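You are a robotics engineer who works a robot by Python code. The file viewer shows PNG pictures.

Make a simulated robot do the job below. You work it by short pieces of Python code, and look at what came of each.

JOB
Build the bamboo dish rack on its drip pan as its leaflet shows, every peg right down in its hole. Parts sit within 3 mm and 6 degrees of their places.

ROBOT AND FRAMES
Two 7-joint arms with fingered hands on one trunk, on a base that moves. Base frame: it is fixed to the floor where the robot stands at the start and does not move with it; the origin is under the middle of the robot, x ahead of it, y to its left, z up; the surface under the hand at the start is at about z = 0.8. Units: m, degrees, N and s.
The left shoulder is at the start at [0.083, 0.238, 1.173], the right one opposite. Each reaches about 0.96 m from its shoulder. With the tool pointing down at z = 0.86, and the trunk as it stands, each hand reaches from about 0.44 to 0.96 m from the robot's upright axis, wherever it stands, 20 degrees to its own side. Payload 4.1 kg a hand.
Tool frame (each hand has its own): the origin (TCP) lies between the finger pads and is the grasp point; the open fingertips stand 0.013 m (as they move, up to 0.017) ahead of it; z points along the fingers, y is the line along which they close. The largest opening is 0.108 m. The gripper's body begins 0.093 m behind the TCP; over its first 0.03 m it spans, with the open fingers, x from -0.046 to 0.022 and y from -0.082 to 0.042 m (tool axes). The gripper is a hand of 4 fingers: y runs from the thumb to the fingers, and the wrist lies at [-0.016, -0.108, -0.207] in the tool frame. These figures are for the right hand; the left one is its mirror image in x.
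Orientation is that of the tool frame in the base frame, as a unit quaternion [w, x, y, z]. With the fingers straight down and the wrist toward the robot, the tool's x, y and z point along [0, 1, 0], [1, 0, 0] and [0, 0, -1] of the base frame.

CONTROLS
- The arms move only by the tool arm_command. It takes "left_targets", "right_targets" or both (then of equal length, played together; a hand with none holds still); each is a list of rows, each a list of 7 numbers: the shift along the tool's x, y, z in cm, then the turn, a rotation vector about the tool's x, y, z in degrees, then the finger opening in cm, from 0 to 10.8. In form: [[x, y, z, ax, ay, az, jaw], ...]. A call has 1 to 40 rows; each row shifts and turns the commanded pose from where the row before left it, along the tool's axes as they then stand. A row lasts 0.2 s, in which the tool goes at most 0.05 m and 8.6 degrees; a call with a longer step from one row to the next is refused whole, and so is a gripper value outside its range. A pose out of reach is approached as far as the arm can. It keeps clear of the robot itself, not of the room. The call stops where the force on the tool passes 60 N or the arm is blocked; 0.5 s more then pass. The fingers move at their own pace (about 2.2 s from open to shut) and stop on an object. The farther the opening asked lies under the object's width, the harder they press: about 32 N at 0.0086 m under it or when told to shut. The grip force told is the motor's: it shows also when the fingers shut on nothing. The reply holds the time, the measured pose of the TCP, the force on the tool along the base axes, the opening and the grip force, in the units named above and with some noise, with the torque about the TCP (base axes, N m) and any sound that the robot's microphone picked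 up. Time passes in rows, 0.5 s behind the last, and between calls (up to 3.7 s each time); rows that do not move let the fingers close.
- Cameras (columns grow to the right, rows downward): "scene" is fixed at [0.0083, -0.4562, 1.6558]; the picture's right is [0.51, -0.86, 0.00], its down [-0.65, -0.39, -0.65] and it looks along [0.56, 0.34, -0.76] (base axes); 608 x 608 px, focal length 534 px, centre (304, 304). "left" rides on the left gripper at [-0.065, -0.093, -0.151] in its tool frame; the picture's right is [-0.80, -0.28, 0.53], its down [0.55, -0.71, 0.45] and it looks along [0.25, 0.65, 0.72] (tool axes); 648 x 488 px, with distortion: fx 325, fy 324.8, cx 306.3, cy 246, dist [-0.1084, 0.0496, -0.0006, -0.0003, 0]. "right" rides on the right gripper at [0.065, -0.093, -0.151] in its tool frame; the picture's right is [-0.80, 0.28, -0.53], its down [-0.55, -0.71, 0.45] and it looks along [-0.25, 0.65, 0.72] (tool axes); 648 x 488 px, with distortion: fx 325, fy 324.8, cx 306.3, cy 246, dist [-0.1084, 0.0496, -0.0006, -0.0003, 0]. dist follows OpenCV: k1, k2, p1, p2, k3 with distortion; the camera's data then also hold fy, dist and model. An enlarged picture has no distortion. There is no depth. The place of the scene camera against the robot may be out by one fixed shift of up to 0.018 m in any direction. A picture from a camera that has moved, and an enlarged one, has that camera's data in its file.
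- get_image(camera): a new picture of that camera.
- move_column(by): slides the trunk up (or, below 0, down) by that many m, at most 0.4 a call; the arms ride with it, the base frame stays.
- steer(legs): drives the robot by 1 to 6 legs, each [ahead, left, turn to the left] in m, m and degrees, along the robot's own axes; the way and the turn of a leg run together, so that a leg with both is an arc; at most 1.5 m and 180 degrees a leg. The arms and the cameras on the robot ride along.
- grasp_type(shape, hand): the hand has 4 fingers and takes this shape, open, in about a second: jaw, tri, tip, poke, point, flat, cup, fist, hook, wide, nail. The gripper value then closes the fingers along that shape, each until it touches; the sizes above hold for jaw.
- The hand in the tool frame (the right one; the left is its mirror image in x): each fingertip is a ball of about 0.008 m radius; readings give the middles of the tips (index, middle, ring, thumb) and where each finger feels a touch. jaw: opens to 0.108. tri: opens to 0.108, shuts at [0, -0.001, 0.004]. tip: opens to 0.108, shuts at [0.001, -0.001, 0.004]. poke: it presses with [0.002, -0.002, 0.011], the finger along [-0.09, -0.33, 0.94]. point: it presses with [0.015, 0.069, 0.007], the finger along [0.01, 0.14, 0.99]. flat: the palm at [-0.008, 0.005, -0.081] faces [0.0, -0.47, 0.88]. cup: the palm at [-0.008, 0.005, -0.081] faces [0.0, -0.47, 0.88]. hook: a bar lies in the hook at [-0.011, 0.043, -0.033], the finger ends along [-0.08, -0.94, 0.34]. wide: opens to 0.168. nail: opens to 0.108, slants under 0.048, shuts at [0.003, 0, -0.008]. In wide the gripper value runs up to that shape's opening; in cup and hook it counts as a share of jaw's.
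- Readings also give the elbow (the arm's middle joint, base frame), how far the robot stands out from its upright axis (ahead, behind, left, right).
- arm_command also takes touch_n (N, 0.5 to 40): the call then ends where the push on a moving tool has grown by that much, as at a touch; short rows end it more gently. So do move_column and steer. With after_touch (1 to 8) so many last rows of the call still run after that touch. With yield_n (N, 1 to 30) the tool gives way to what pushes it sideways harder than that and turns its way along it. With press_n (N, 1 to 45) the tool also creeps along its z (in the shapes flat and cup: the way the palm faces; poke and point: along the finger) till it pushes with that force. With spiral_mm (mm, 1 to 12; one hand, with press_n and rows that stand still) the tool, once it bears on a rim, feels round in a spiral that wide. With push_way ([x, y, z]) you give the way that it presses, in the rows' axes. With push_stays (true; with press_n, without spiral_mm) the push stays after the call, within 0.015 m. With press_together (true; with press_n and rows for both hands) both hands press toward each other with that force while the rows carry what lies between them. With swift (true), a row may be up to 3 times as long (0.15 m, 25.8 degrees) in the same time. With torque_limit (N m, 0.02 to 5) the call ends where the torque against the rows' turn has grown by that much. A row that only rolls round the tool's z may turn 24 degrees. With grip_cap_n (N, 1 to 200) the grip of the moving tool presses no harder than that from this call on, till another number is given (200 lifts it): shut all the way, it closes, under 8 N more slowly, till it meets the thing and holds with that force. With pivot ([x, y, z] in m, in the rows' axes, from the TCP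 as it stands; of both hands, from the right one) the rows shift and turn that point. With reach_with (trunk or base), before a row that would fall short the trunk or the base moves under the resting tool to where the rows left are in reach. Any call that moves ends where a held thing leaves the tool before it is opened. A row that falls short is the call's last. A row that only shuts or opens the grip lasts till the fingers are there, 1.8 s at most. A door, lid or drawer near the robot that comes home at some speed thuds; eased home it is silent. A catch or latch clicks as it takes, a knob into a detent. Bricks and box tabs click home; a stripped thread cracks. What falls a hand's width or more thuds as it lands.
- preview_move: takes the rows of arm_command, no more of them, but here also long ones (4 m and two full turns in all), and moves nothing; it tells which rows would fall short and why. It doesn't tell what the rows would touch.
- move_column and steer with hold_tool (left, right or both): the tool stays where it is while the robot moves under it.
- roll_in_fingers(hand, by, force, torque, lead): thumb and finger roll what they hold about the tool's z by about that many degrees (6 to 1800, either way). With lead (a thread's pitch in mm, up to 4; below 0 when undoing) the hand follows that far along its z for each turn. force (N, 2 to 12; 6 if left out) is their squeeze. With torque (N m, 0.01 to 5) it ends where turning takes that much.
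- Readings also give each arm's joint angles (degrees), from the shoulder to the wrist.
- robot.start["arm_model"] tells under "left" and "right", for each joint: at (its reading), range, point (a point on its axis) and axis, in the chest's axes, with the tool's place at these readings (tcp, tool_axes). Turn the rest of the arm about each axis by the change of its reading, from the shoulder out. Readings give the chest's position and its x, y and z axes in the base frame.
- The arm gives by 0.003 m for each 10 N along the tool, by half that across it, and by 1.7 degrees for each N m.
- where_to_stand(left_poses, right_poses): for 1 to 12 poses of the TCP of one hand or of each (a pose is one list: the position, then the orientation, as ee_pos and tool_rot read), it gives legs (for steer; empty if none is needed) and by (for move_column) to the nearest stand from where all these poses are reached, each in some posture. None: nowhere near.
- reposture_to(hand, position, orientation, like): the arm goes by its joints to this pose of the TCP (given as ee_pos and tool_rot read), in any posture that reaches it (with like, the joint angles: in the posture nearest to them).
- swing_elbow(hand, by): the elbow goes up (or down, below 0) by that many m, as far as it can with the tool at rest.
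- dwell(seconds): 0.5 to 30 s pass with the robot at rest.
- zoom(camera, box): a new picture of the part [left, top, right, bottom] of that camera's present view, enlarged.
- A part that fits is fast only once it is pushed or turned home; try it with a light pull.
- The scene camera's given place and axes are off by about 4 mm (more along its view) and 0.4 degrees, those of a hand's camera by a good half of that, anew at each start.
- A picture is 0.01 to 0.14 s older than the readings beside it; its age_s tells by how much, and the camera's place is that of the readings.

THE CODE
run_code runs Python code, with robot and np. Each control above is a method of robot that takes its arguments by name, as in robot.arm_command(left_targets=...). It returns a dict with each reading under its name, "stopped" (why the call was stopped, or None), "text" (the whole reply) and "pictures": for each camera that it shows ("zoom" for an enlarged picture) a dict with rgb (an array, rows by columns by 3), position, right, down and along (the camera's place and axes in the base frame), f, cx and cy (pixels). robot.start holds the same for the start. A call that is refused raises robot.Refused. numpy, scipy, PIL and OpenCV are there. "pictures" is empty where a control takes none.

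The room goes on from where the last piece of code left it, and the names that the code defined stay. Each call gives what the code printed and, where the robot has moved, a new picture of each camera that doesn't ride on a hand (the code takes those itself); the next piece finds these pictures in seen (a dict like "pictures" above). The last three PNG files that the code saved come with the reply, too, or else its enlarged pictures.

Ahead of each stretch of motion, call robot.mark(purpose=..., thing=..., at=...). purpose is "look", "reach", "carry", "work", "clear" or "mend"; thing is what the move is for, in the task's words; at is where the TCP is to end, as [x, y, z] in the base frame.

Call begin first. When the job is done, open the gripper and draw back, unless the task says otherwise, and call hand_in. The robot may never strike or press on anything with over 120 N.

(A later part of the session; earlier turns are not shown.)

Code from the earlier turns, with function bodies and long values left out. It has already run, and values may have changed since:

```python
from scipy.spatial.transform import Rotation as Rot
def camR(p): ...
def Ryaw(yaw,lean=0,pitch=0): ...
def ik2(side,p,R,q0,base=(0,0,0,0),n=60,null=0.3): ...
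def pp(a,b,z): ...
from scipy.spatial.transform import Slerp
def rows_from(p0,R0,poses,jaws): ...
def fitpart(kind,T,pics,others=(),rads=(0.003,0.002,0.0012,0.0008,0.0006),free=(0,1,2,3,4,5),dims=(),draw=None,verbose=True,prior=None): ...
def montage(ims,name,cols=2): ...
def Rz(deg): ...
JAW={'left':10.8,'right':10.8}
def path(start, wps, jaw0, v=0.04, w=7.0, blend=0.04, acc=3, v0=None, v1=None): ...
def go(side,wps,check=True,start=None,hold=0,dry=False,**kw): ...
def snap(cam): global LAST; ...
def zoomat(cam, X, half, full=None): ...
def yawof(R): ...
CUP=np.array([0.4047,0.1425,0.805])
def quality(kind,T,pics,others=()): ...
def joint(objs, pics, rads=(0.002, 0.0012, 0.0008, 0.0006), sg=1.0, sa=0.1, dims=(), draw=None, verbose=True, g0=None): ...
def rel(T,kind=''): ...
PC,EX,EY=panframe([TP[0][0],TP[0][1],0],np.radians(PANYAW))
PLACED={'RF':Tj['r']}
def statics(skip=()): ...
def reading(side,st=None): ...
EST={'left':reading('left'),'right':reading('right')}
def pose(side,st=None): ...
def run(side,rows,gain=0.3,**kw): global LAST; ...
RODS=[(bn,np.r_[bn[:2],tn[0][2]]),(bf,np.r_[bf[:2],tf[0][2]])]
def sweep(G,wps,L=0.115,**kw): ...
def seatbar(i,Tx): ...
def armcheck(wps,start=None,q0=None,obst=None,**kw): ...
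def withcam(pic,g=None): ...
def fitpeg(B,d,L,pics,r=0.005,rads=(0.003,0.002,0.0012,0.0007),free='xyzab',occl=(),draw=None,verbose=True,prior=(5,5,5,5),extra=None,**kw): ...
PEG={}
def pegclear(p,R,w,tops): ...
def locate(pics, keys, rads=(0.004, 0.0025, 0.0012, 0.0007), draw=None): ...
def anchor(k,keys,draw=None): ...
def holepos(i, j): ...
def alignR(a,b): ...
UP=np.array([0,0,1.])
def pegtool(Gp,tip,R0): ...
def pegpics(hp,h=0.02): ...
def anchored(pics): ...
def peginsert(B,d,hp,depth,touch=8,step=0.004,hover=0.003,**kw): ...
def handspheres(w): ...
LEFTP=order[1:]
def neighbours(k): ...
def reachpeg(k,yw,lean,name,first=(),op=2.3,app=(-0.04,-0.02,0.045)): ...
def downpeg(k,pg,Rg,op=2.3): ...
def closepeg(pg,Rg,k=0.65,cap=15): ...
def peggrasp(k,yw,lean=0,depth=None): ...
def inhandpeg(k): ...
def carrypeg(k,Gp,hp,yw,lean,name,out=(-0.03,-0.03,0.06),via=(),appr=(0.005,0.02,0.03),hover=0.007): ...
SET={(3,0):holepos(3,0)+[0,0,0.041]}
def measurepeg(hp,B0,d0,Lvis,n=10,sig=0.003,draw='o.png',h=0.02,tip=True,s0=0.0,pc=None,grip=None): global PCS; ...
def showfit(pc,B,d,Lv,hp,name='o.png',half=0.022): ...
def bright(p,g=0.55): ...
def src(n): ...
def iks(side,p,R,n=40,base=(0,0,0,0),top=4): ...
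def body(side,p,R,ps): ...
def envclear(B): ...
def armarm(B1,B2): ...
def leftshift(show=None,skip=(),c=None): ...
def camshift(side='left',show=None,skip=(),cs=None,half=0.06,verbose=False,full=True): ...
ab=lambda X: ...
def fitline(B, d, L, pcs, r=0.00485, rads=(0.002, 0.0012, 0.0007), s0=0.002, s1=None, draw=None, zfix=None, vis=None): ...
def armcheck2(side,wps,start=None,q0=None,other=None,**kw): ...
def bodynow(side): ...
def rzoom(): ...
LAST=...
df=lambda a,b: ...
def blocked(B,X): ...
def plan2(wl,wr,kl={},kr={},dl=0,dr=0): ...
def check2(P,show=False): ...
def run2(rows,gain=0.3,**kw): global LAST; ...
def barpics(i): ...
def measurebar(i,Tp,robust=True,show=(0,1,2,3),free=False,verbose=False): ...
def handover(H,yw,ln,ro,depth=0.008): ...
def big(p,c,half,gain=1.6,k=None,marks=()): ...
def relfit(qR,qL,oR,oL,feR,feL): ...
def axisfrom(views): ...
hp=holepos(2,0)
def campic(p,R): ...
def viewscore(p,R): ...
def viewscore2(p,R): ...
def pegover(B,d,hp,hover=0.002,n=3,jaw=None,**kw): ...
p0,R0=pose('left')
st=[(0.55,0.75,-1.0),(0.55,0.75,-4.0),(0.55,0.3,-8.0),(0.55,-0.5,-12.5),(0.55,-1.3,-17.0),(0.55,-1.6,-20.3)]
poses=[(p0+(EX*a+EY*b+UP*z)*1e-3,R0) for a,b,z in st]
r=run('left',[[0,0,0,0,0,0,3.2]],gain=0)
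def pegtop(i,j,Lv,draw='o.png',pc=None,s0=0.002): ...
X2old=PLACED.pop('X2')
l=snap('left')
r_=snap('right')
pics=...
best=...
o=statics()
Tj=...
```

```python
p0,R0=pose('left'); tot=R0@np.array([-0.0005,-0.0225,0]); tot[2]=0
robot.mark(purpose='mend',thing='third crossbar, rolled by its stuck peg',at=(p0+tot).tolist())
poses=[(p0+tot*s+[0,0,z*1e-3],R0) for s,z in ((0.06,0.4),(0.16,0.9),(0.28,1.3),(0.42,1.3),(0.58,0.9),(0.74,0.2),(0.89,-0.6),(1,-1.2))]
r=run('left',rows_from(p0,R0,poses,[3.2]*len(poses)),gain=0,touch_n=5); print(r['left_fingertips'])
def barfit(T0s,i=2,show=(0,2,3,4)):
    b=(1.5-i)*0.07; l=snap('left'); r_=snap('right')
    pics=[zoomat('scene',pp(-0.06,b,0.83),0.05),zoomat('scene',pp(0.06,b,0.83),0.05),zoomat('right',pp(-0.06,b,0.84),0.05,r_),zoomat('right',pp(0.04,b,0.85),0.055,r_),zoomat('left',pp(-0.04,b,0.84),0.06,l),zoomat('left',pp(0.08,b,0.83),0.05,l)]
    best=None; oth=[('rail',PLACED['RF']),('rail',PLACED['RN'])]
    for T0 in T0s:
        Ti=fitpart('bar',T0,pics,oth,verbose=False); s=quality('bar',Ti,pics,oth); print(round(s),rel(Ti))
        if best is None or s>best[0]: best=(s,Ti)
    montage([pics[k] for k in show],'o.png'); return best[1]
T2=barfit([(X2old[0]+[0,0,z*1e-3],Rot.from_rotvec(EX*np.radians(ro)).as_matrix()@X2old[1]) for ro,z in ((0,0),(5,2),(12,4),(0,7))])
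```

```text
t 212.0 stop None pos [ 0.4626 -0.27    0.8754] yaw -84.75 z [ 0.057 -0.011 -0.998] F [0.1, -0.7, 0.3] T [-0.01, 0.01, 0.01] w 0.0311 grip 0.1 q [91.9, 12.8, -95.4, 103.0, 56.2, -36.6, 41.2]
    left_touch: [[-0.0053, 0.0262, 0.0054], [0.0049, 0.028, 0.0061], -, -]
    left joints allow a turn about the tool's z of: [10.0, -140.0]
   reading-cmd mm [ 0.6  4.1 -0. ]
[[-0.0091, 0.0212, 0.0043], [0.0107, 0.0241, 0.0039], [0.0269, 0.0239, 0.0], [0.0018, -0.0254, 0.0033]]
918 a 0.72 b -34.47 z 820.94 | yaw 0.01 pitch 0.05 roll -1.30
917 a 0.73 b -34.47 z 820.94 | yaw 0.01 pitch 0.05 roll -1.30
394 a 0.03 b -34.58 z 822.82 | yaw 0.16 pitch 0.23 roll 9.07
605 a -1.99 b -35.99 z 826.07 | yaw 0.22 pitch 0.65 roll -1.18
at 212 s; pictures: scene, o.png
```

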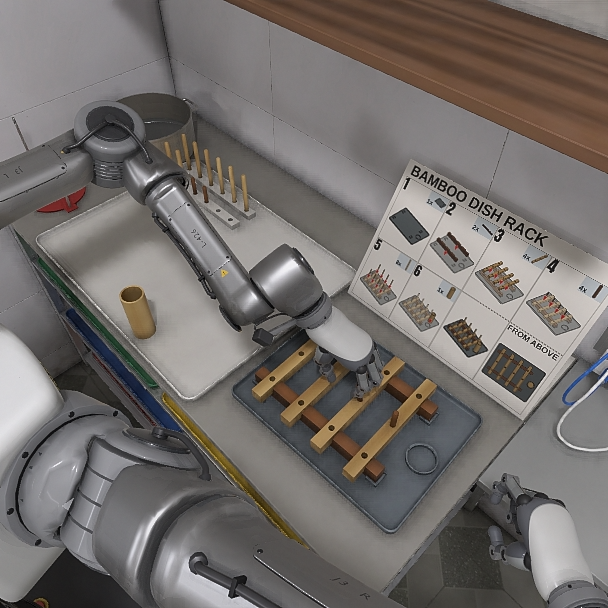

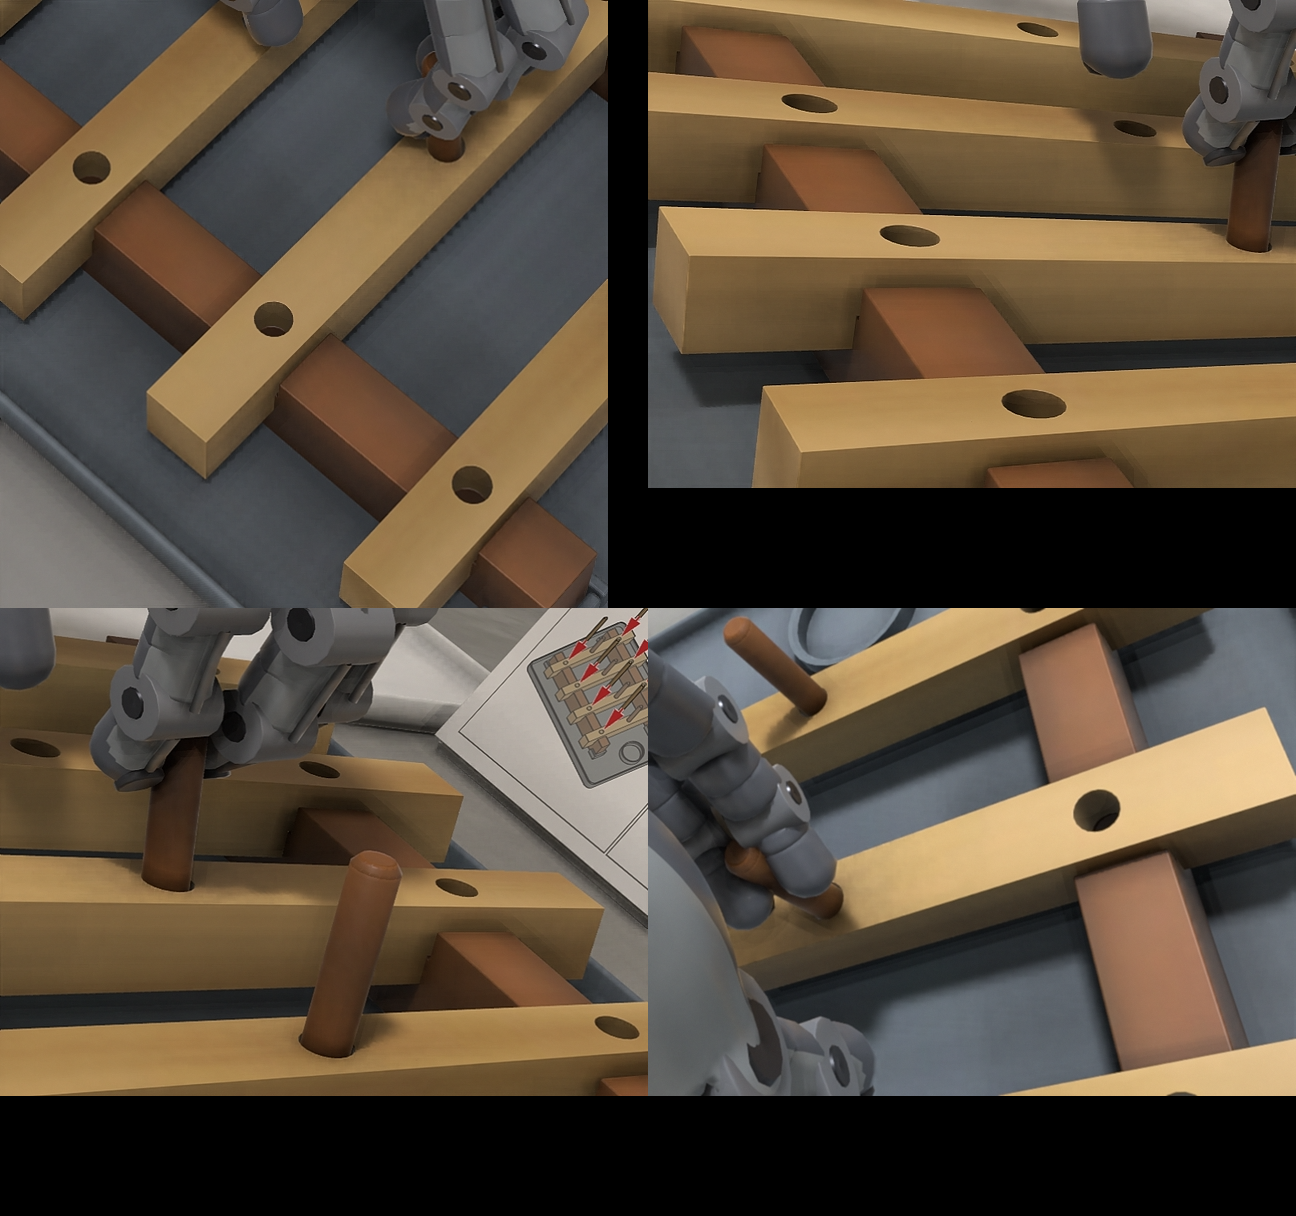

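```python
p0,R0=pose('left'); yh=R0[:,1].copy(); yh[2]=0; yh/=np.linalg.norm(yh)
st=[(0.8,-0.8),(2.2,-2.5),(3.6,-5),(4.7,-7.5),(5.8,-10),(7.0,-12.5),(8.3,-14.7),(9.8,-16.3)]
poses=[(p0+yh*y*1e-3+[0,0,z*1e-3],R0) for y,z in st]
r=run('left',rows_from(p0,R0,poses,[3.2]*len(poses)),gain=0,touch_n=7); print(r['left_fingertips'])
T2=barfit([(X2old[0]+[0,0,z*1e-3],Rot.from_rotvec(EX*np.radians(ro)).as_matrix()@X2old[1]) for ro,z in ((0,0),(5,1.5),(12,4))])
```

```text
t 214.5 stop None pos [ 0.4632 -0.2798  0.8599] yaw -84.75 z [ 0.057 -0.011 -0.998] F [0.3, 0.8, 2.1] T [-0.08, -0.03, 0.01] w 0.0291 grip 0.2 q [90.6, 10.8, -95.9, 100.3, 55.5, -36.1, 40.7]
    left_touch: [[-0.0036, 0.0258, 0.0063], [0.0046, 0.024, 0.0075], -, -]
    left joints allow a turn about the tool's z of: [10.0, -130.0]
   reading-cmd mm [0.3 4.1 0.8]
[[-0.0083, 0.0243, 0.0051], [0.0106, 0.0221, 0.0047], [0.0269, 0.0239, 0.0], [0.0018, -0.0254, 0.0033]]
779 a 0.87 b -34.30 z 821.07 | yaw 0.06 pitch 0.07 roll 1.86
779 a 0.87 b -34.29 z 821.06 | yaw 0.06 pitch 0.07 roll 1.86
532 a 0.97 b -35.43 z 821.61 | yaw 0.70 pitch 0.41 roll 1.65
at 214 s; pictures: scene, o.png
```

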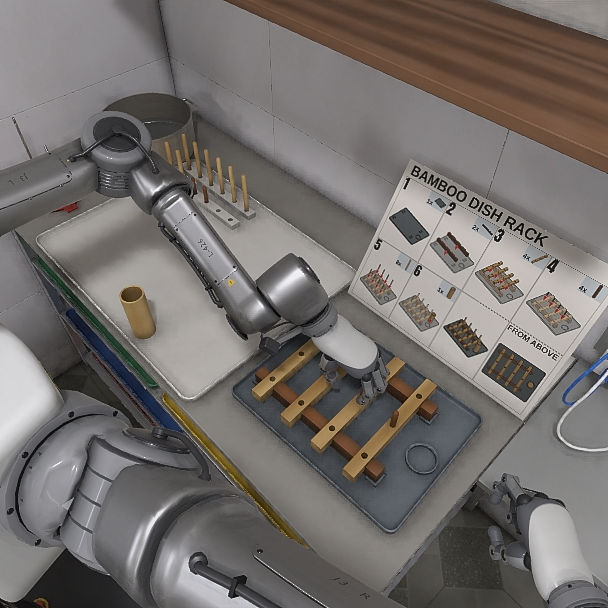

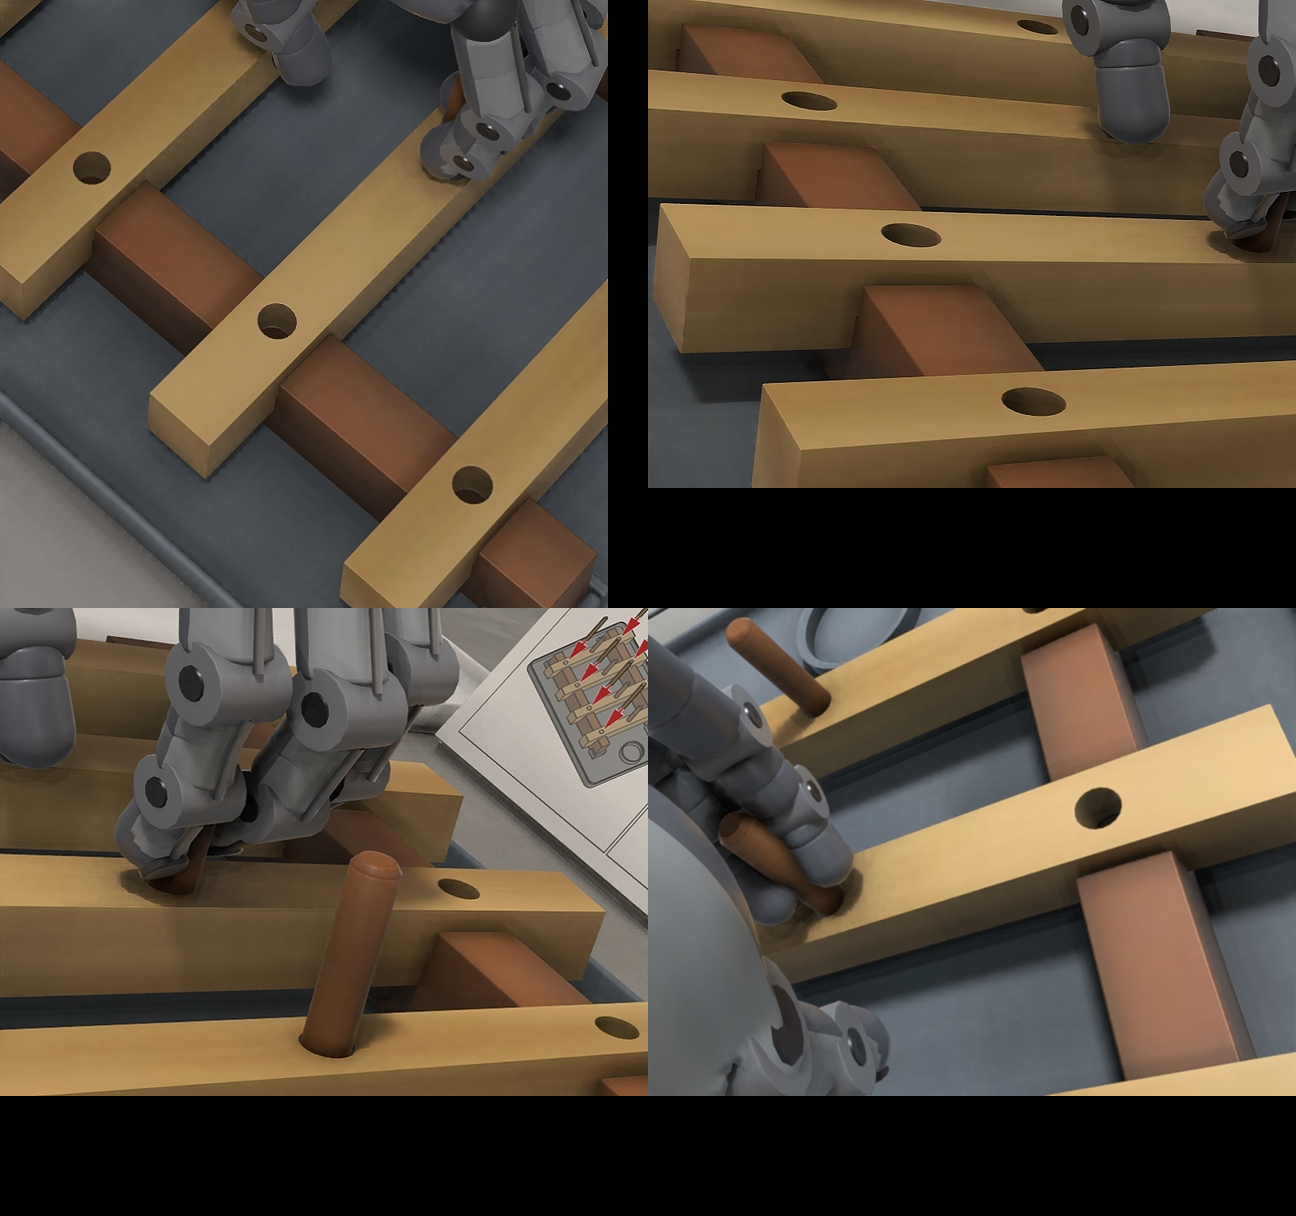

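```python
def barjoint(T0,i=2,draw=None,extra=True):
    b=(1.5-i)*0.07; l=snap('left'); r_=snap('right')
    pics=[zoomat('scene',pp(-0.06,b,0.83),0.05),zoomat('scene',pp(0.06,b,0.83),0.05),zoomat('right',pp(-0.06,b,0.84),0.05,r_),zoomat('right',pp(0.06,b,0.84),0.055,r_),zoomat('left',pp(-0.05,b,0.84),0.06,l),zoomat('scene',pp(0,0,0.82),0.16),zoomat('right',pp(0,0,0.82),0.16,r_)]
    o=statics(); o['x']=['bar',T0,range(6)]
    for k in PLACED: o[k][2]=(0,1,5)
    o['pan'][2]=(0,1,5)
    Tj,gp,_=joint(o,pics,rads=(0.002,0.0012,0.0008,0.0006),verbose=False,draw=draw)
    for k in Tj:
        print(k,rel(Tj[k]))
        if k in PLACED: PLACED[k]=Tj[k]
    g=gp['L']; Rc=camR(l); X=reading('left')[0]; d=Rc@g[:3]+np.cross(Rc@g[3:],X-np.array(l['position'])); print('true-read',(d*1e3).round(1)); return Tj['x'],d
T2,dL=barjoint(T2)
pL,RL_=reading('left'); piv=np.array([0.0005,0.0249,0.007]); print('pinch vs hole',ab(pL+dL+RL_@piv),ab(T2[0]+T2[1]@[0,0,0.0218]))
p0,R0=pose('left'); c0_=p0+R0@piv; poses=[]
for s in np.linspace(0,1,13)[1:]:
    e=(1-np.cos(np.pi*s))/2; R=Rz(68*e)@R0; out=0.011*np.clip((s-0.4)/0.6,0,1)**1.3; yh=R[:,1]*[1,1,0]
    poses.append((c0_+yh*out-R@piv,R))
rowsT=rows_from(p0,R0,poses,[3.2]*len(poses)); print(np.round(rowsT,2)); print(robot.preview_move(left_targets=rowsT)['text'])
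q_=np.array(LAST['left_joint angles'],float)
for p,R in poses: q_,e,mg,ps=ik2('left',p,R,q_,null=0.03,n=20)
print(q_.round(),mg,envclear(body('left',p,R,ps)),armarm(body('left',p,R,ps),bodynow('right')))
```

```text
pan a 0.11 b 0.02 z 814.17 | yaw -0.02 pitch 0.00 roll 0.00
RF a 75.64 b 0.45 z 806.40 | yaw 90.03 pitch 0.00 roll 0.00
RN a -74.33 b 0.41 z 806.40 | yaw 90.00 pitch 0.00 roll 0.00
X3 a 1.17 b -104.06 z 819.70 | yaw 0.05 pitch 0.00 roll 0.00
X0 a 1.13 b 106.33 z 819.70 | yaw 0.07 pitch 0.00 roll 0.00
X1 a 1.15 b 36.00 z 819.70 | yaw 0.26 pitch 0.00 roll 0.00
x a 1.29 b -33.93 z 820.03 | yaw 0.04 pitch -0.02 roll 1.83
true-read [ 0.5 -2.5 -1.9]
pinch vs hole [  1.  -37.9 851.5] [  1.3 -34.6 841.8]
[[-0.05  0.   -0.    0.06  0.01 -1.16  3.2 ]
 [-0.15  0.01 -0.01  0.18  0.04 -3.39  3.2 ]
 [-0.23  0.02 -0.01  0.29  0.06 -5.39  3.2 ]
 [-0.31  0.03 -0.02  0.38  0.08 -7.03  3.2 ]
 [-0.35  0.05 -0.02  0.44  0.1  -8.19  3.2 ]
 [-0.36  0.14 -0.02  0.47  0.1  -8.79  3.2 ]
 [-0.34  0.17 -0.02  0.47  0.1  -8.79  3.2 ]
 [-0.3   0.18 -0.01  0.44  0.1  -8.19  3.2 ]
 [-0.24  0.19 -0.01  0.38  0.08 -7.03  3.2 ]
 [-0.17  0.19 -0.01  0.29  0.06 -5.39  3.2 ]
 [-0.09  0.19 -0.    0.18  0.04 -3.39  3.2 ]
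 [-0.03  0.2   0.    0.06  0.01 -1.16  3.2 ]]
every row is in reach
left fingertips at the last pose, as now bent (base frame): [[0.474, -0.317, 0.853], [0.478, -0.299, 0.855], [0.484, -0.283, 0.86], [0.43, -0.293, 0.854]]
[ 88.  -7. -92.  93.  44. -86. 107.] 16.198700843776074 {'shelf': 0.242, 'wall': 0.319, 'cup': 0.149, 'pegs': 0.368, 'low': -0.01, 'leaf': 0.173} 0.14837255102435365
at 214 s; pictures: scene, 904_zoom.png, 905_zoom.png, 906_zoom.png
```

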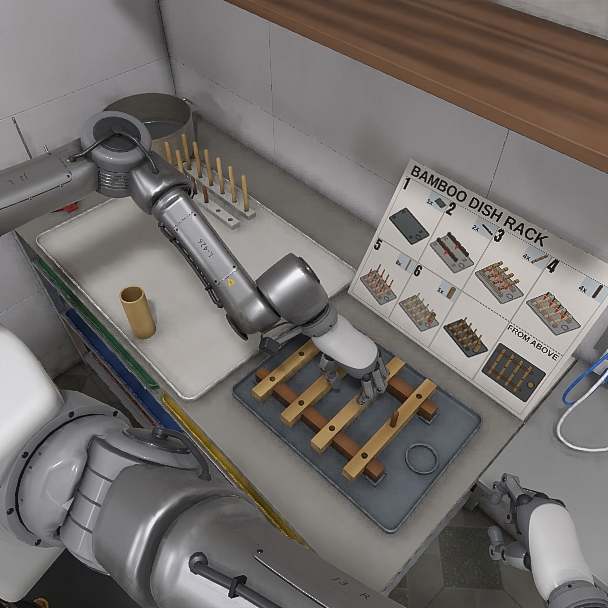

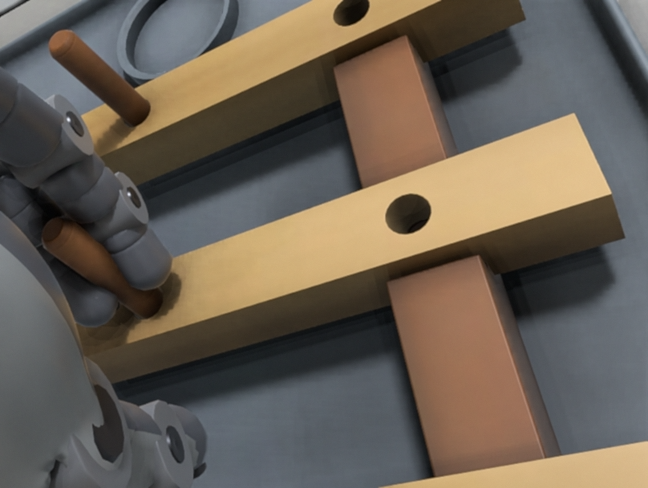

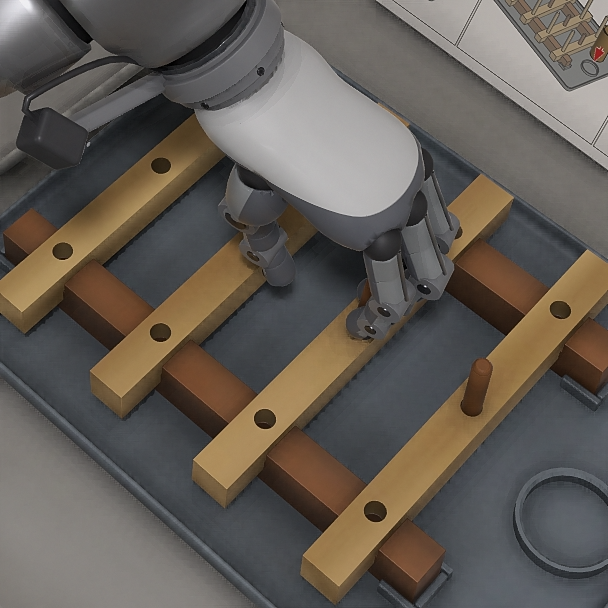

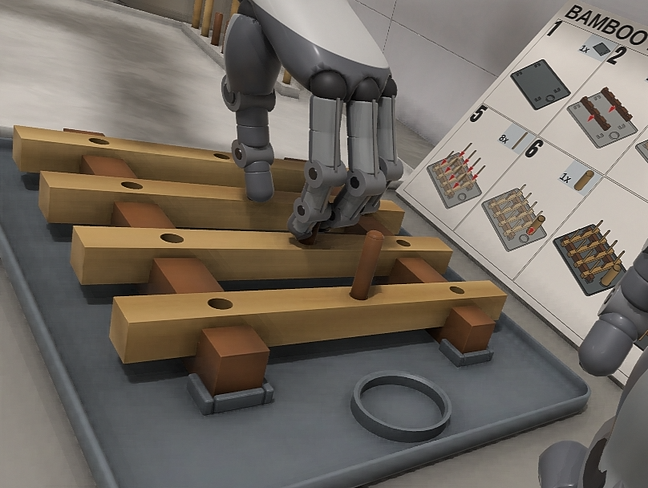

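```python
poses=[]; y0=R0[:,1]*[1,1,0]
for s in np.linspace(0,1,15)[1:]:
    e=(1-np.cos(np.pi*s))/2; R=Rz(66*e)@R0; out=0.011*np.clip((s-0.45)/0.55,0,1)**1.3; yh=R[:,1]*[1,1,0]
    poses.append((c0_-y0*0.0008*min(1,s*4)+yh*out+[0,0,0.0007*min(1,s*4)]-R@piv,R))
robot.mark(purpose='mend',thing='fingers off the second short peg, along its crossbar',at=poses[-1][0].tolist())
r=run('left',rows_from(p0,R0,poses,[3.2]*len(poses)),gain=0,touch_n=6); print(r['left_fingertips'])
l=snap('left'); r_=snap('right'); c=pp(0,-0.035,0.85)
montage([zoomat('scene',c,0.08),zoomat('right',c,0.07,r_),zoomat('left',c,0.06,l),zoomat('right',pp(0,0,0.82),0.16,r_)],'o.png')
```

```text
t 217.8 stop None pos [ 0.452  -0.3012  0.8599] yaw -18.91 z [ 0.026  0.046 -0.999] F [-0.4, -0.2, -0.1] T [-0.01, 0.02, 0.0] w 0.0299 grip 0.0 q [92.0, -4.7, -93.6, 96.3, 46.2, -83.2, 108.7]
    left joints allow a turn about the tool's z of: [70.0, -40.0]
   reading-cmd mm [-0.3  2.9  0.1]
[[-0.0098, 0.0278, 0.0052], [0.009, 0.0231, 0.0036], [0.0269, 0.0239, 0.0], [0.0018, -0.0254, 0.0033]]
at 218 s; pictures: scene, o.png
```

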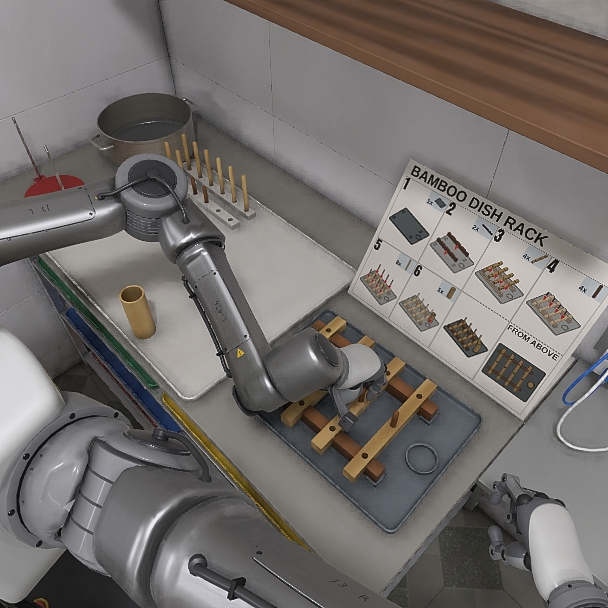

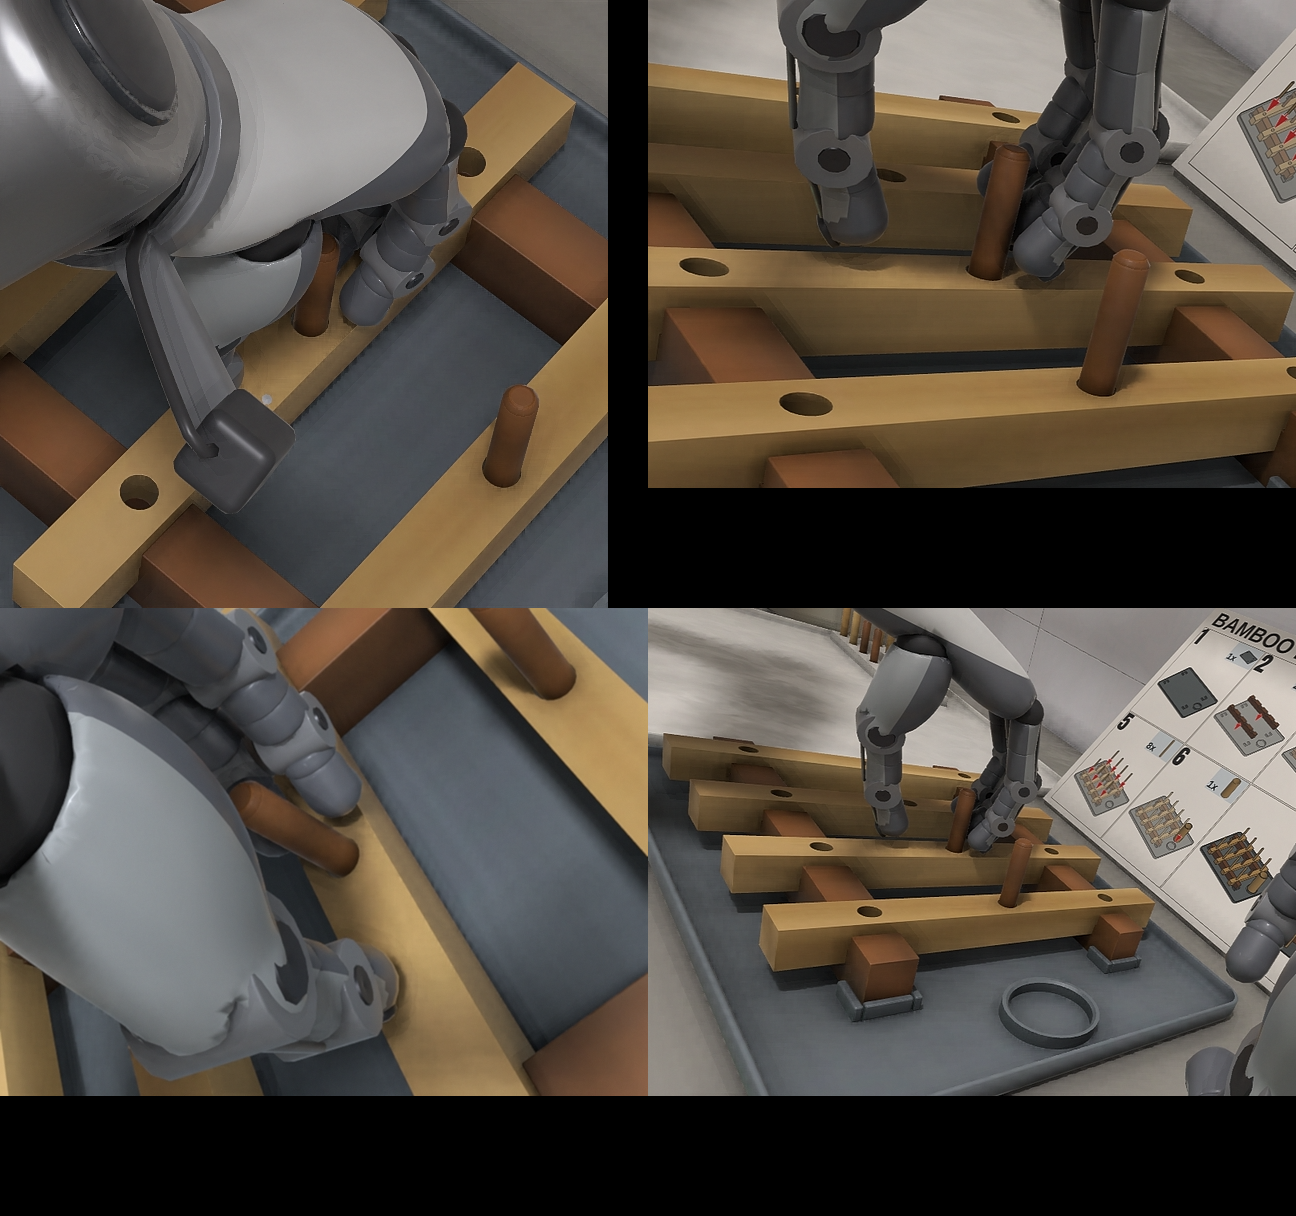

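```python
T2,dL=barjoint(T2); PLACED['X2']=(np.r_[T2[0][:2],0.8197],Rz(yawof(T2[1])))
top,L=pegtop(2,0,0.041); SET[(2,0)]=top
def handspheres(w):
    S=[]; h=w/2
    chains=[[((x0,h+0.008,z0+0.004),0.0085),((x0+dx*0.3,h+0.0165,z0-0.010),0.0095),((x0+dx,0.8*h+0.026,z0-0.036),0.011),((x1,0.034,-0.11),0.012)] for x0,dx,x1,z0 in ((-0.009,-0.001,-0.011,0),(0.0095,0.0015,0.012,0),(0.027,0.003,0.034,-0.004))]
    chains+=[[((0.001,-h-0.008,0.003),0.0085),((0.001,-h-0.0145,-0.017),0.011),((0,-0.6*h-0.0285,-0.048),0.014),((0,-0.029-0.2*h,-0.08),0.016)]]
    for ch in chains:
        for (a,ra),(b,rb) in zip(ch,ch[1:]):
            for s in np.linspace(0,1,5): S.append((np.array(a)*(1-s)+np.array(b)*s,ra*(1-s)+rb*s))
    return np.array([s[0] for s in S]),np.array([s[1] for s in S])
PJ=np.array([0.0003,0.0018,0.004]); BIAS=np.array([0.0006,-0.0021,-0.002])
def pegdepth(k): return 0.009 if k[0]=='D' else 0.014
def peggrasp(k,yw,lean=0,depth=None):
    R=Ryaw(yw,lean); c=PEG[k]-[0,0,depth or pegdepth(k)]; return c-R@PJ,R
qB=np.array([70,60,-60,60,120,-60,-30.])
rem=['D3','D4','B1','B2','B3','B4','F5','B5','F6','B6']
for n,k in enumerate(rem[:2]):
    for yw in (-115,-105,-95,-85,-75,-65):
        o=[]
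        for ln in (0,6,12):
            pg,Rg=peggrasp(k,yw,ln); o.append(round(1e3*min(pegclear(pg+[0,0,z],Rg,0.017,[PEG[j] for j in rem[n+1:]]) for z in (0,0.012,0.024,0.04)),1))
        q,e,mg,ps=ik2('left',pg,Rg,qB,null=0.1); print(k,yw,o,round(mg),round(e,4),q.round())
```

```text
pan a 0.15 b -0.02 z 814.17 | yaw 0.07 pitch 0.00 roll 0.00
RF a 75.92 b -0.06 z 806.40 | yaw 90.02 pitch 0.00 roll 0.00
RN a -74.11 b 0.03 z 806.40 | yaw 90.01 pitch 0.00 roll 0.00
X3 a 1.37 b -104.59 z 819.70 | yaw 0.07 pitch 0.00 roll 0.00
X0 a 1.33 b 105.73 z 819.70 | yaw 0.15 pitch 0.00 roll 0.00
X1 a 1.32 b 35.45 z 819.70 | yaw 0.31 pitch 0.00 roll 0.00
x a 1.49 b -35.19 z 819.75 | yaw 0.04 pitch -0.02 roll 0.10
true-read [ 2.  -0.5 -1.5]
   cams {'L': [0.3, -0.8, 2.5], 'R': [0.2, 1.1, -0.5]}
peg [ 0.4685 -0.3047  0.8415] tilt [-0.5  -0.28] r 4.85 L 41.2 [(0, 29, 0.05), (1, 48, 0.08), (2, 41, 0.15)] 87
D3 -115 [np.float64(9.7), np.float64(9.2), np.float64(8.7)] 20 0.0049 [  73.   29.  -34.   23.   91.  -95. -115.]
D3 -105 [np.float64(8.3), np.float64(8.8), np.float64(8.8)] 33 0.0 [ 69.  39. -52.  41. 110. -82. -99.]
D3 -95 [np.float64(9.0), np.float64(9.7), np.float64(10.3)] 42 0.0 [ 66.  44. -52.  54. 108. -73. -85.]
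D3 -85 [np.float64(5.3), np.float64(7.2), np.float64(8.4)] 52 0.0 [ 64.  48. -56.  64. 106. -63. -71.]
D3 -75 [np.float64(-2.2), np.float64(2.9), np.float64(5.7)] 61 0.0 [ 64.  52. -62.  71. 103. -53. -57.]
D3 -65 [np.float64(-8.6), np.float64(-2.6), np.float64(2.2)] 66 0.0 [ 67.  55. -70.  78.  98. -44. -40.]
D4 -115 [np.float64(-6.4), np.float64(-8.8), np.float64(-8.7)] 13 0.0253 [  75.   30.  -35.   15.   91.  -97. -122.]
D4 -105 [np.float64(-8.4), np.float64(-7.0), np.float64(-3.8)] 7 0.012 [  77.   29.  -33.    9.   90.  -92. -117.]
D4 -95 [np.float64(-6.2), np.float64(-2.2), np.float64(2.3)] 36 0.0 [ 69.  41. -50.  38. 108. -79. -95.]
D4 -85 [np.float64(-1.5), np.float64(3.7), np.float64(8.4)] 46 0.0 [ 65.  47. -52.  53. 107. -69. -80.]
D4 -75 [np.float64(-2.2), np.float64(3.0), np.float64(5.7)] 56 0.0 [ 63.  51. -57.  62. 105. -59. -65.]
D4 -65 [np.float64(-8.6), np.float64(-2.5), np.float64(2.3)] 62 0.0 [ 65.  55. -64.  70. 102. -49. -50.]
at 218 s; pictures: o.png
```

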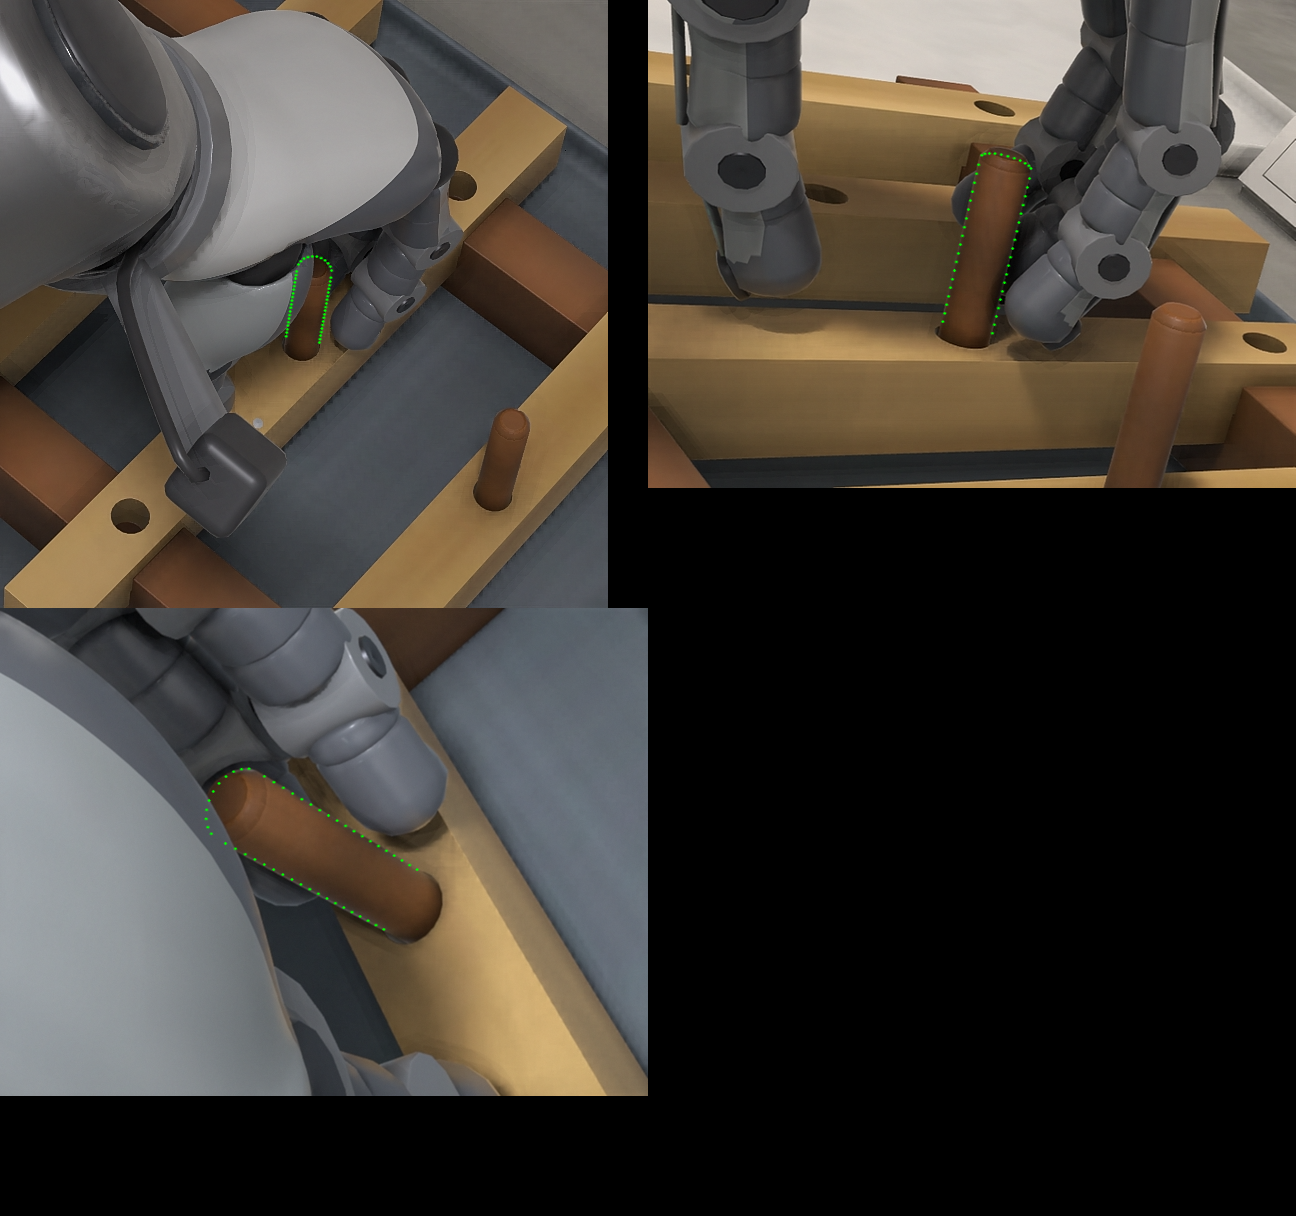

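```python
OP=1.7
def alltops(skip=()): return [PEG[j] for j in LEFTP if j not in skip]+list(SET.values())
def reach2(k,pg,Rg,name,first,app=(-0.045,-0.015,0.03),hov=None,skipfirst=0,kwv=None,dry=False):
    hov=hov or pegdepth(k)+0.015
    wps=list(first)+[(pg+np.array(app)+[0,0,hov],Rg,OP+0.1),(pg+[0,0,hov],Rg,OP)]; kw=kwv or dict(v=0.04,w=6.5,blend=[0.025]*len(first)+[0.04])
    poses,js=path(pose('left'),wps,JAW['left'],**kw); cl=[pegclear(p,R,j/100,alltops()) for (p,R),j in zip(poses,js)]; print('clear',np.round(np.array(cl)*1e3))
    assert min(cl[skipfirst:])>0.003
    armcheck(wps,obst={'cup':(CUP,0.915,0.024),'rod':(RODS[0][0],0.98,0.004),'pot':((0.865,0.54),0.92,0.115)},**kw)
    if dry: return go('left',wps,dry=True,**kw)
    robot.mark(purpose='reach',thing=name,at=pg.tolist()); return go('left',wps,**kw)
def anchor2(k,keys=None,draw='o.png'):
    l=snap('left'); la=zoomat('left',PEG[k]-[0,0,0.01],0.045,l); sh=locate([la,l],keys or neighbours(k),draw=draw)
    p,R=reading('left'); t=p+sh+R@BIAS; print('true - read',((t-p)*1e3).round(1),'true - est',((t-EST['left'][0])*1e3).round(1)); EST['left']=(t,EST['left'][1])
p0,R0=pose('left'); yh=R0[:,1]*[1,1,0]
pg,Rg=peggrasp('D3',-95,0)
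first=[(p0+yh*0.006+[0,0,0.02],R0,3.2),(p0+yh*0.006+[0,0,0.062],R0,3.0)]
reach2('D3',pg,Rg,'third short dark peg',first,skipfirst=3,kwv=dict(v=0.04,w=6.5,blend=[0.008,0.02,0.04]))
anchor2('D3')
```

```text
clear [ -2.   2.  23.  35.  62.  95. 131. 166. 202. 238. 252. 216. 182. 148. 116.  87.  64.  51.  42.  22.  12.  10.]
22 rows; joint margin -1 end q [ 78.  28. -36.  15.  91. -94. -95.] {'cup': 0.155, 'rod': 0.185, 'pot': 0.099, 'shelf': 0.14}
NOT RUN left hand would fall short: row 22 (row 22: the arm is stretched; short by 0.006 m and 0.0 degrees; the last pose is in reach with the trunk moved by -0.05 m; with reach_with the robot looks for a place from which the rows are in reach)
left fingertips at the last pose, as now bent (base frame): [[0.766, 0.259, 0.877], [0.785, 0.257, 0.878], [0.802, 0.256, 0.882], [0.781, 0.306, 0.878]]
Traceback (most recent call last):
  File "code158", line 18, in <module>
    reach2('D3',pg,Rg,'third short dark peg',first,skipfirst=3,kwv=dict(v=0.04,w=6.5,blend=[0.008,0.02,0.04]))
    ~~~~~~^^^^^^^^^^^^^^^^^^^^^^^^^^^^^^^^^^^^^^^^^^^^^^^^^^^^^^^^^^^^^^^^^^^^^^^^^^^^^^^^^^^^^^^^^^^^^^^^^^^^
  File "code158", line 11, in reach2
    robot.mark(purpose='reach',thing=name,at=pg.tolist()); return go('left',wps,**kw)
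                                                                  ~~^^^^^^^^^^^^^^^^^
  File "code29", line 39, in go
    if 'every row is in reach' not in t: print('NOT RUN',t); raise RuntimeError('reach')
                                                             ^^^^^^^^^^^^^^^^^^^^^^^^^^^
RuntimeError: reach
at 218 s; pictures: scene
```

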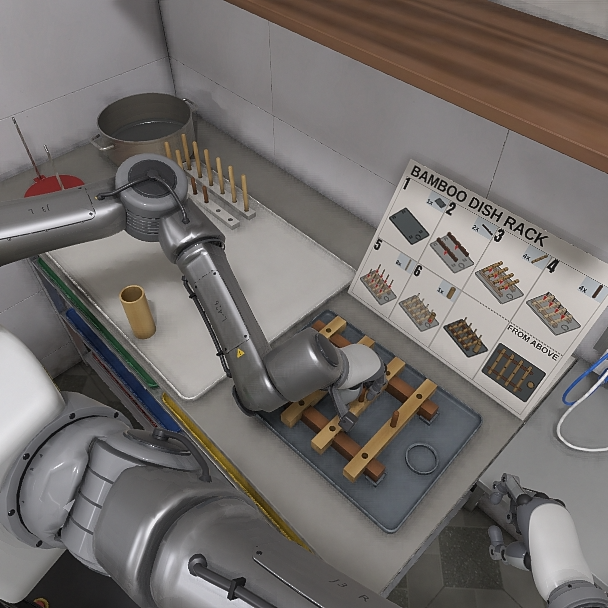

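```python
def peggrasp(k,yw,lean=0,pitch=0,depth=None):
    R=Ryaw(yw,lean,pitch); c=PEG[k]-[0,0,depth or pegdepth(k)]; return c-R@PJ,R
def options(k,others,yaws,leans=(0,5,10),pitches=(0,6),minclear=0.005,top=8,zs=(0,0.012,0.024,0.04)):
    out=[]
    for yw in yaws:
        for ln in leans:
            for pt in pitches:
                pg,Rg=peggrasp(k,yw,ln,pt); cl=min(pegclear(pg+[0,0,z],Rg,0.017,others) for z in zs)
                if cl<minclear: continue
                q,e,mg,ps=ik2('left',pg+[0,0,0.03],Rg,qB,null=0.1); q2,e2,mg2,ps2=ik2('left',pg,Rg,q,null=0.1)
                if max(e,e2)<0.001: out.append((yw,ln,pt,round(cl*1e3,1),round(min(mg,mg2)),q.round()))
    for o in sorted(out,key=lambda o:np.hypot(o[1],o[2])-0.8*min(o[3],12)+0.5*max(0,30-o[4]))[:top]: print(k,*o)
options('D3',[PEG[j] for j in rem[1:]],range(-100,-70,5),pitches=(-6,0,6))
options('D4',[PEG[j] for j in rem[2:]],range(-100,-70,5),leans=(0,5,10,14),pitches=(-10,-5,0,5,10))
print(Ryaw(-90,0,10)[:,2])
```

```text
D3 -85 0 0 5.3 34 [ 72.  40. -54.  41. 110. -81. -74.]
D3 -95 5 0 9.6 32 [ 72.  40. -54.  41. 110. -83. -86.]
D3 -90 5 0 8.7 36 [ 70.  42. -53.  48. 109. -79. -78.]
D3 -90 0 0 8.0 19 [ 75.  35. -54.  31. 110. -86. -84.]
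D3 -85 5 0 7.0 41 [ 69.  45. -54.  54. 108. -74. -71.]
D3 -85 0 6 6.1 36 [ 74.  40. -59.  45. 108. -79. -70.]
D3 -90 5 -6 8.1 33 [ 69.  41. -48.  42. 111. -82. -83.]
D3 -100 5 6 7.9 32 [ 75.  39. -59.  42. 109. -83. -87.]
D4 -80 5 0 5.0 40 [ 69.  45. -53.  46. 108. -75. -74.]
D4 -85 5 5 5.2 37 [ 72.  43. -57.  43. 107. -78. -77.]
D4 -85 10 0 7.1 42 [ 68.  47. -52.  51. 108. -73. -78.]
D4 -80 10 0 6.7 46 [ 66.  49. -53.  57. 107. -68. -71.]
D4 -85 10 5 7.8 44 [ 69.  48. -57.  55. 106. -71. -74.]
D4 -80 10 -5 7.0 44 [ 64.  48. -48.  53. 109. -70. -76.]
D4 -90 10 5 6.6 40 [ 70.  46. -56.  50. 107. -75. -81.]
D4 -80 10 5 6.3 48 [ 69.  50. -59.  59. 105. -67. -67.]
[-0.      0.1736 -0.9848]
at 218 s; pictures: none, as the robot has not moved
```

```python
pg,Rg=peggrasp('D3',-90,5)
reach2('D3',pg,Rg,'third short dark peg',first,skipfirst=3,kwv=dict(v=0.04,w=6.5,blend=[0.008,0.02,0.04]))
anchor2('D3'); print(LAST['left_fingertips'])
```

```text
clear [ -2.   2.  23.  35.  62.  96. 131. 167. 203. 238. 251. 215. 181. 147. 115.  86.  63.  53.  42.  25.  14.   9.]
22 rows; joint margin 18 end q [ 76.  44. -70.  45. 124. -73. -83.] {'cup': 0.146, 'rod': 0.17, 'pot': 0.101, 'shelf': 0.143}
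t 222.8 stop None pos [0.7771 0.2814 0.8829] yaw -90.00 z [ 0.088  0.    -0.996] F [-0.4, 0.8, 0.4] T [-0.02, 0.02, -0.04] w 0.0165 grip 0.1 q [83.2, 42.7, -127.0, 33.5, 1.5, 69.4, 65.8]
    left joints allow a turn about the tool's z of: [10.0, -210.0]
   reading-cmd mm [-0.6  3.7 -0.1]
   rows 22 err mm [-0.17  1.11 -0.02] deg [ 0.   -0.01 -0.  ]
camera shift mm [ 1.69 -1.74 -1.75] n 377 med 0.17
true - read [2.1 0.4 0.3] true - est [1.7 2.9 0.2]
[[-0.0095, 0.0161, 0.0031], [0.0108, 0.0167, 0.0042], [0.0275, 0.017, 0.0006], [0.0001, -0.0167, 0.0032]]
at 223 s; pictures: scene, o.png
```

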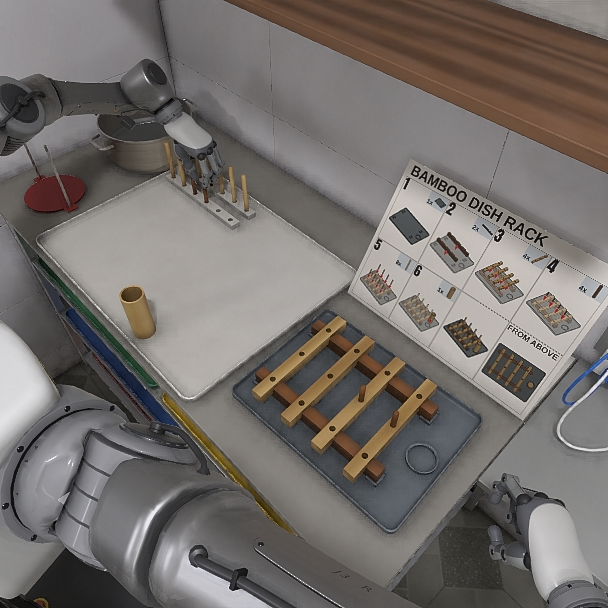

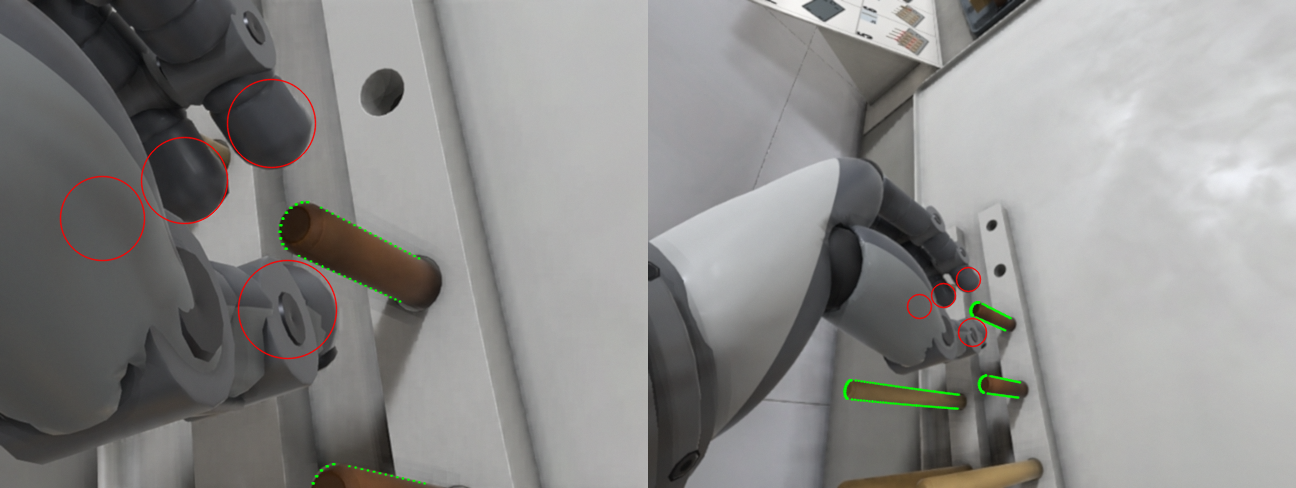

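```python
HOLD=0.15
def grab(k,pg,Rg,cap=5):
    p0,R0=pose('left'); sl=Slerp([0,1],Rot.from_matrix([R0,Rg]))
    poses=[(p0+(pg-p0)*np.array([h,h,s]),sl(h).as_matrix()) for h,s in ((0.6,0.12),(1,0.42),(1,0.78),(1,1))]
    rows=rows_from(p0,R0,poses,[OP]*4)+[[0,0,0,0,0,0,HOLD]]*2
    r=run('left',rows,gain=0,grip_cap_n=cap); print(r['left_fingertips'])
    l=snap('left'); montage([zoomat('left',PEG[k]-[0,0,0.02],0.04,l),zoomat('scene',PEG[k]-[0,0,0.015],0.04)],'o.png'); return r
print(LAST['left_elbow'])
r=grab('D3',pg,Rg)
```

```text
[0.4422, 0.387, 1.1757]
t 225.3 stop None pos [0.7747 0.2775 0.8571] yaw -89.89 z [ 0.09   0.    -0.996] F [0.2, 0.1, -0.4] T [-0.03, 0.0, 0.01] w 0.0021 grip 4.2 q [80.0, 41.5, -122.9, 31.7, -1.7, 68.4, 65.8]
    left_mean force: [0.08, 0.04, 0.11]
    left_touch: [[-0.0045, 0.0059, 0.0047], [0.0044, 0.0073, 0.0043], -, [-0.0011, -0.0016, 0.0028]]
    right_mean force: [0.03, 0.1, 0.0]
    left joints allow a turn about the tool's z of: [0.0, -210.0]
   reading-cmd mm [-3.  -0.2 -1.9]
[[-0.0087, 0.0093, 0.0041], [0.0096, 0.0089, 0.0048], [0.0271, 0.0032, 0.0006], [-0.0012, -0.008, 0.0031]]
at 225 s; pictures: scene, o.png
```

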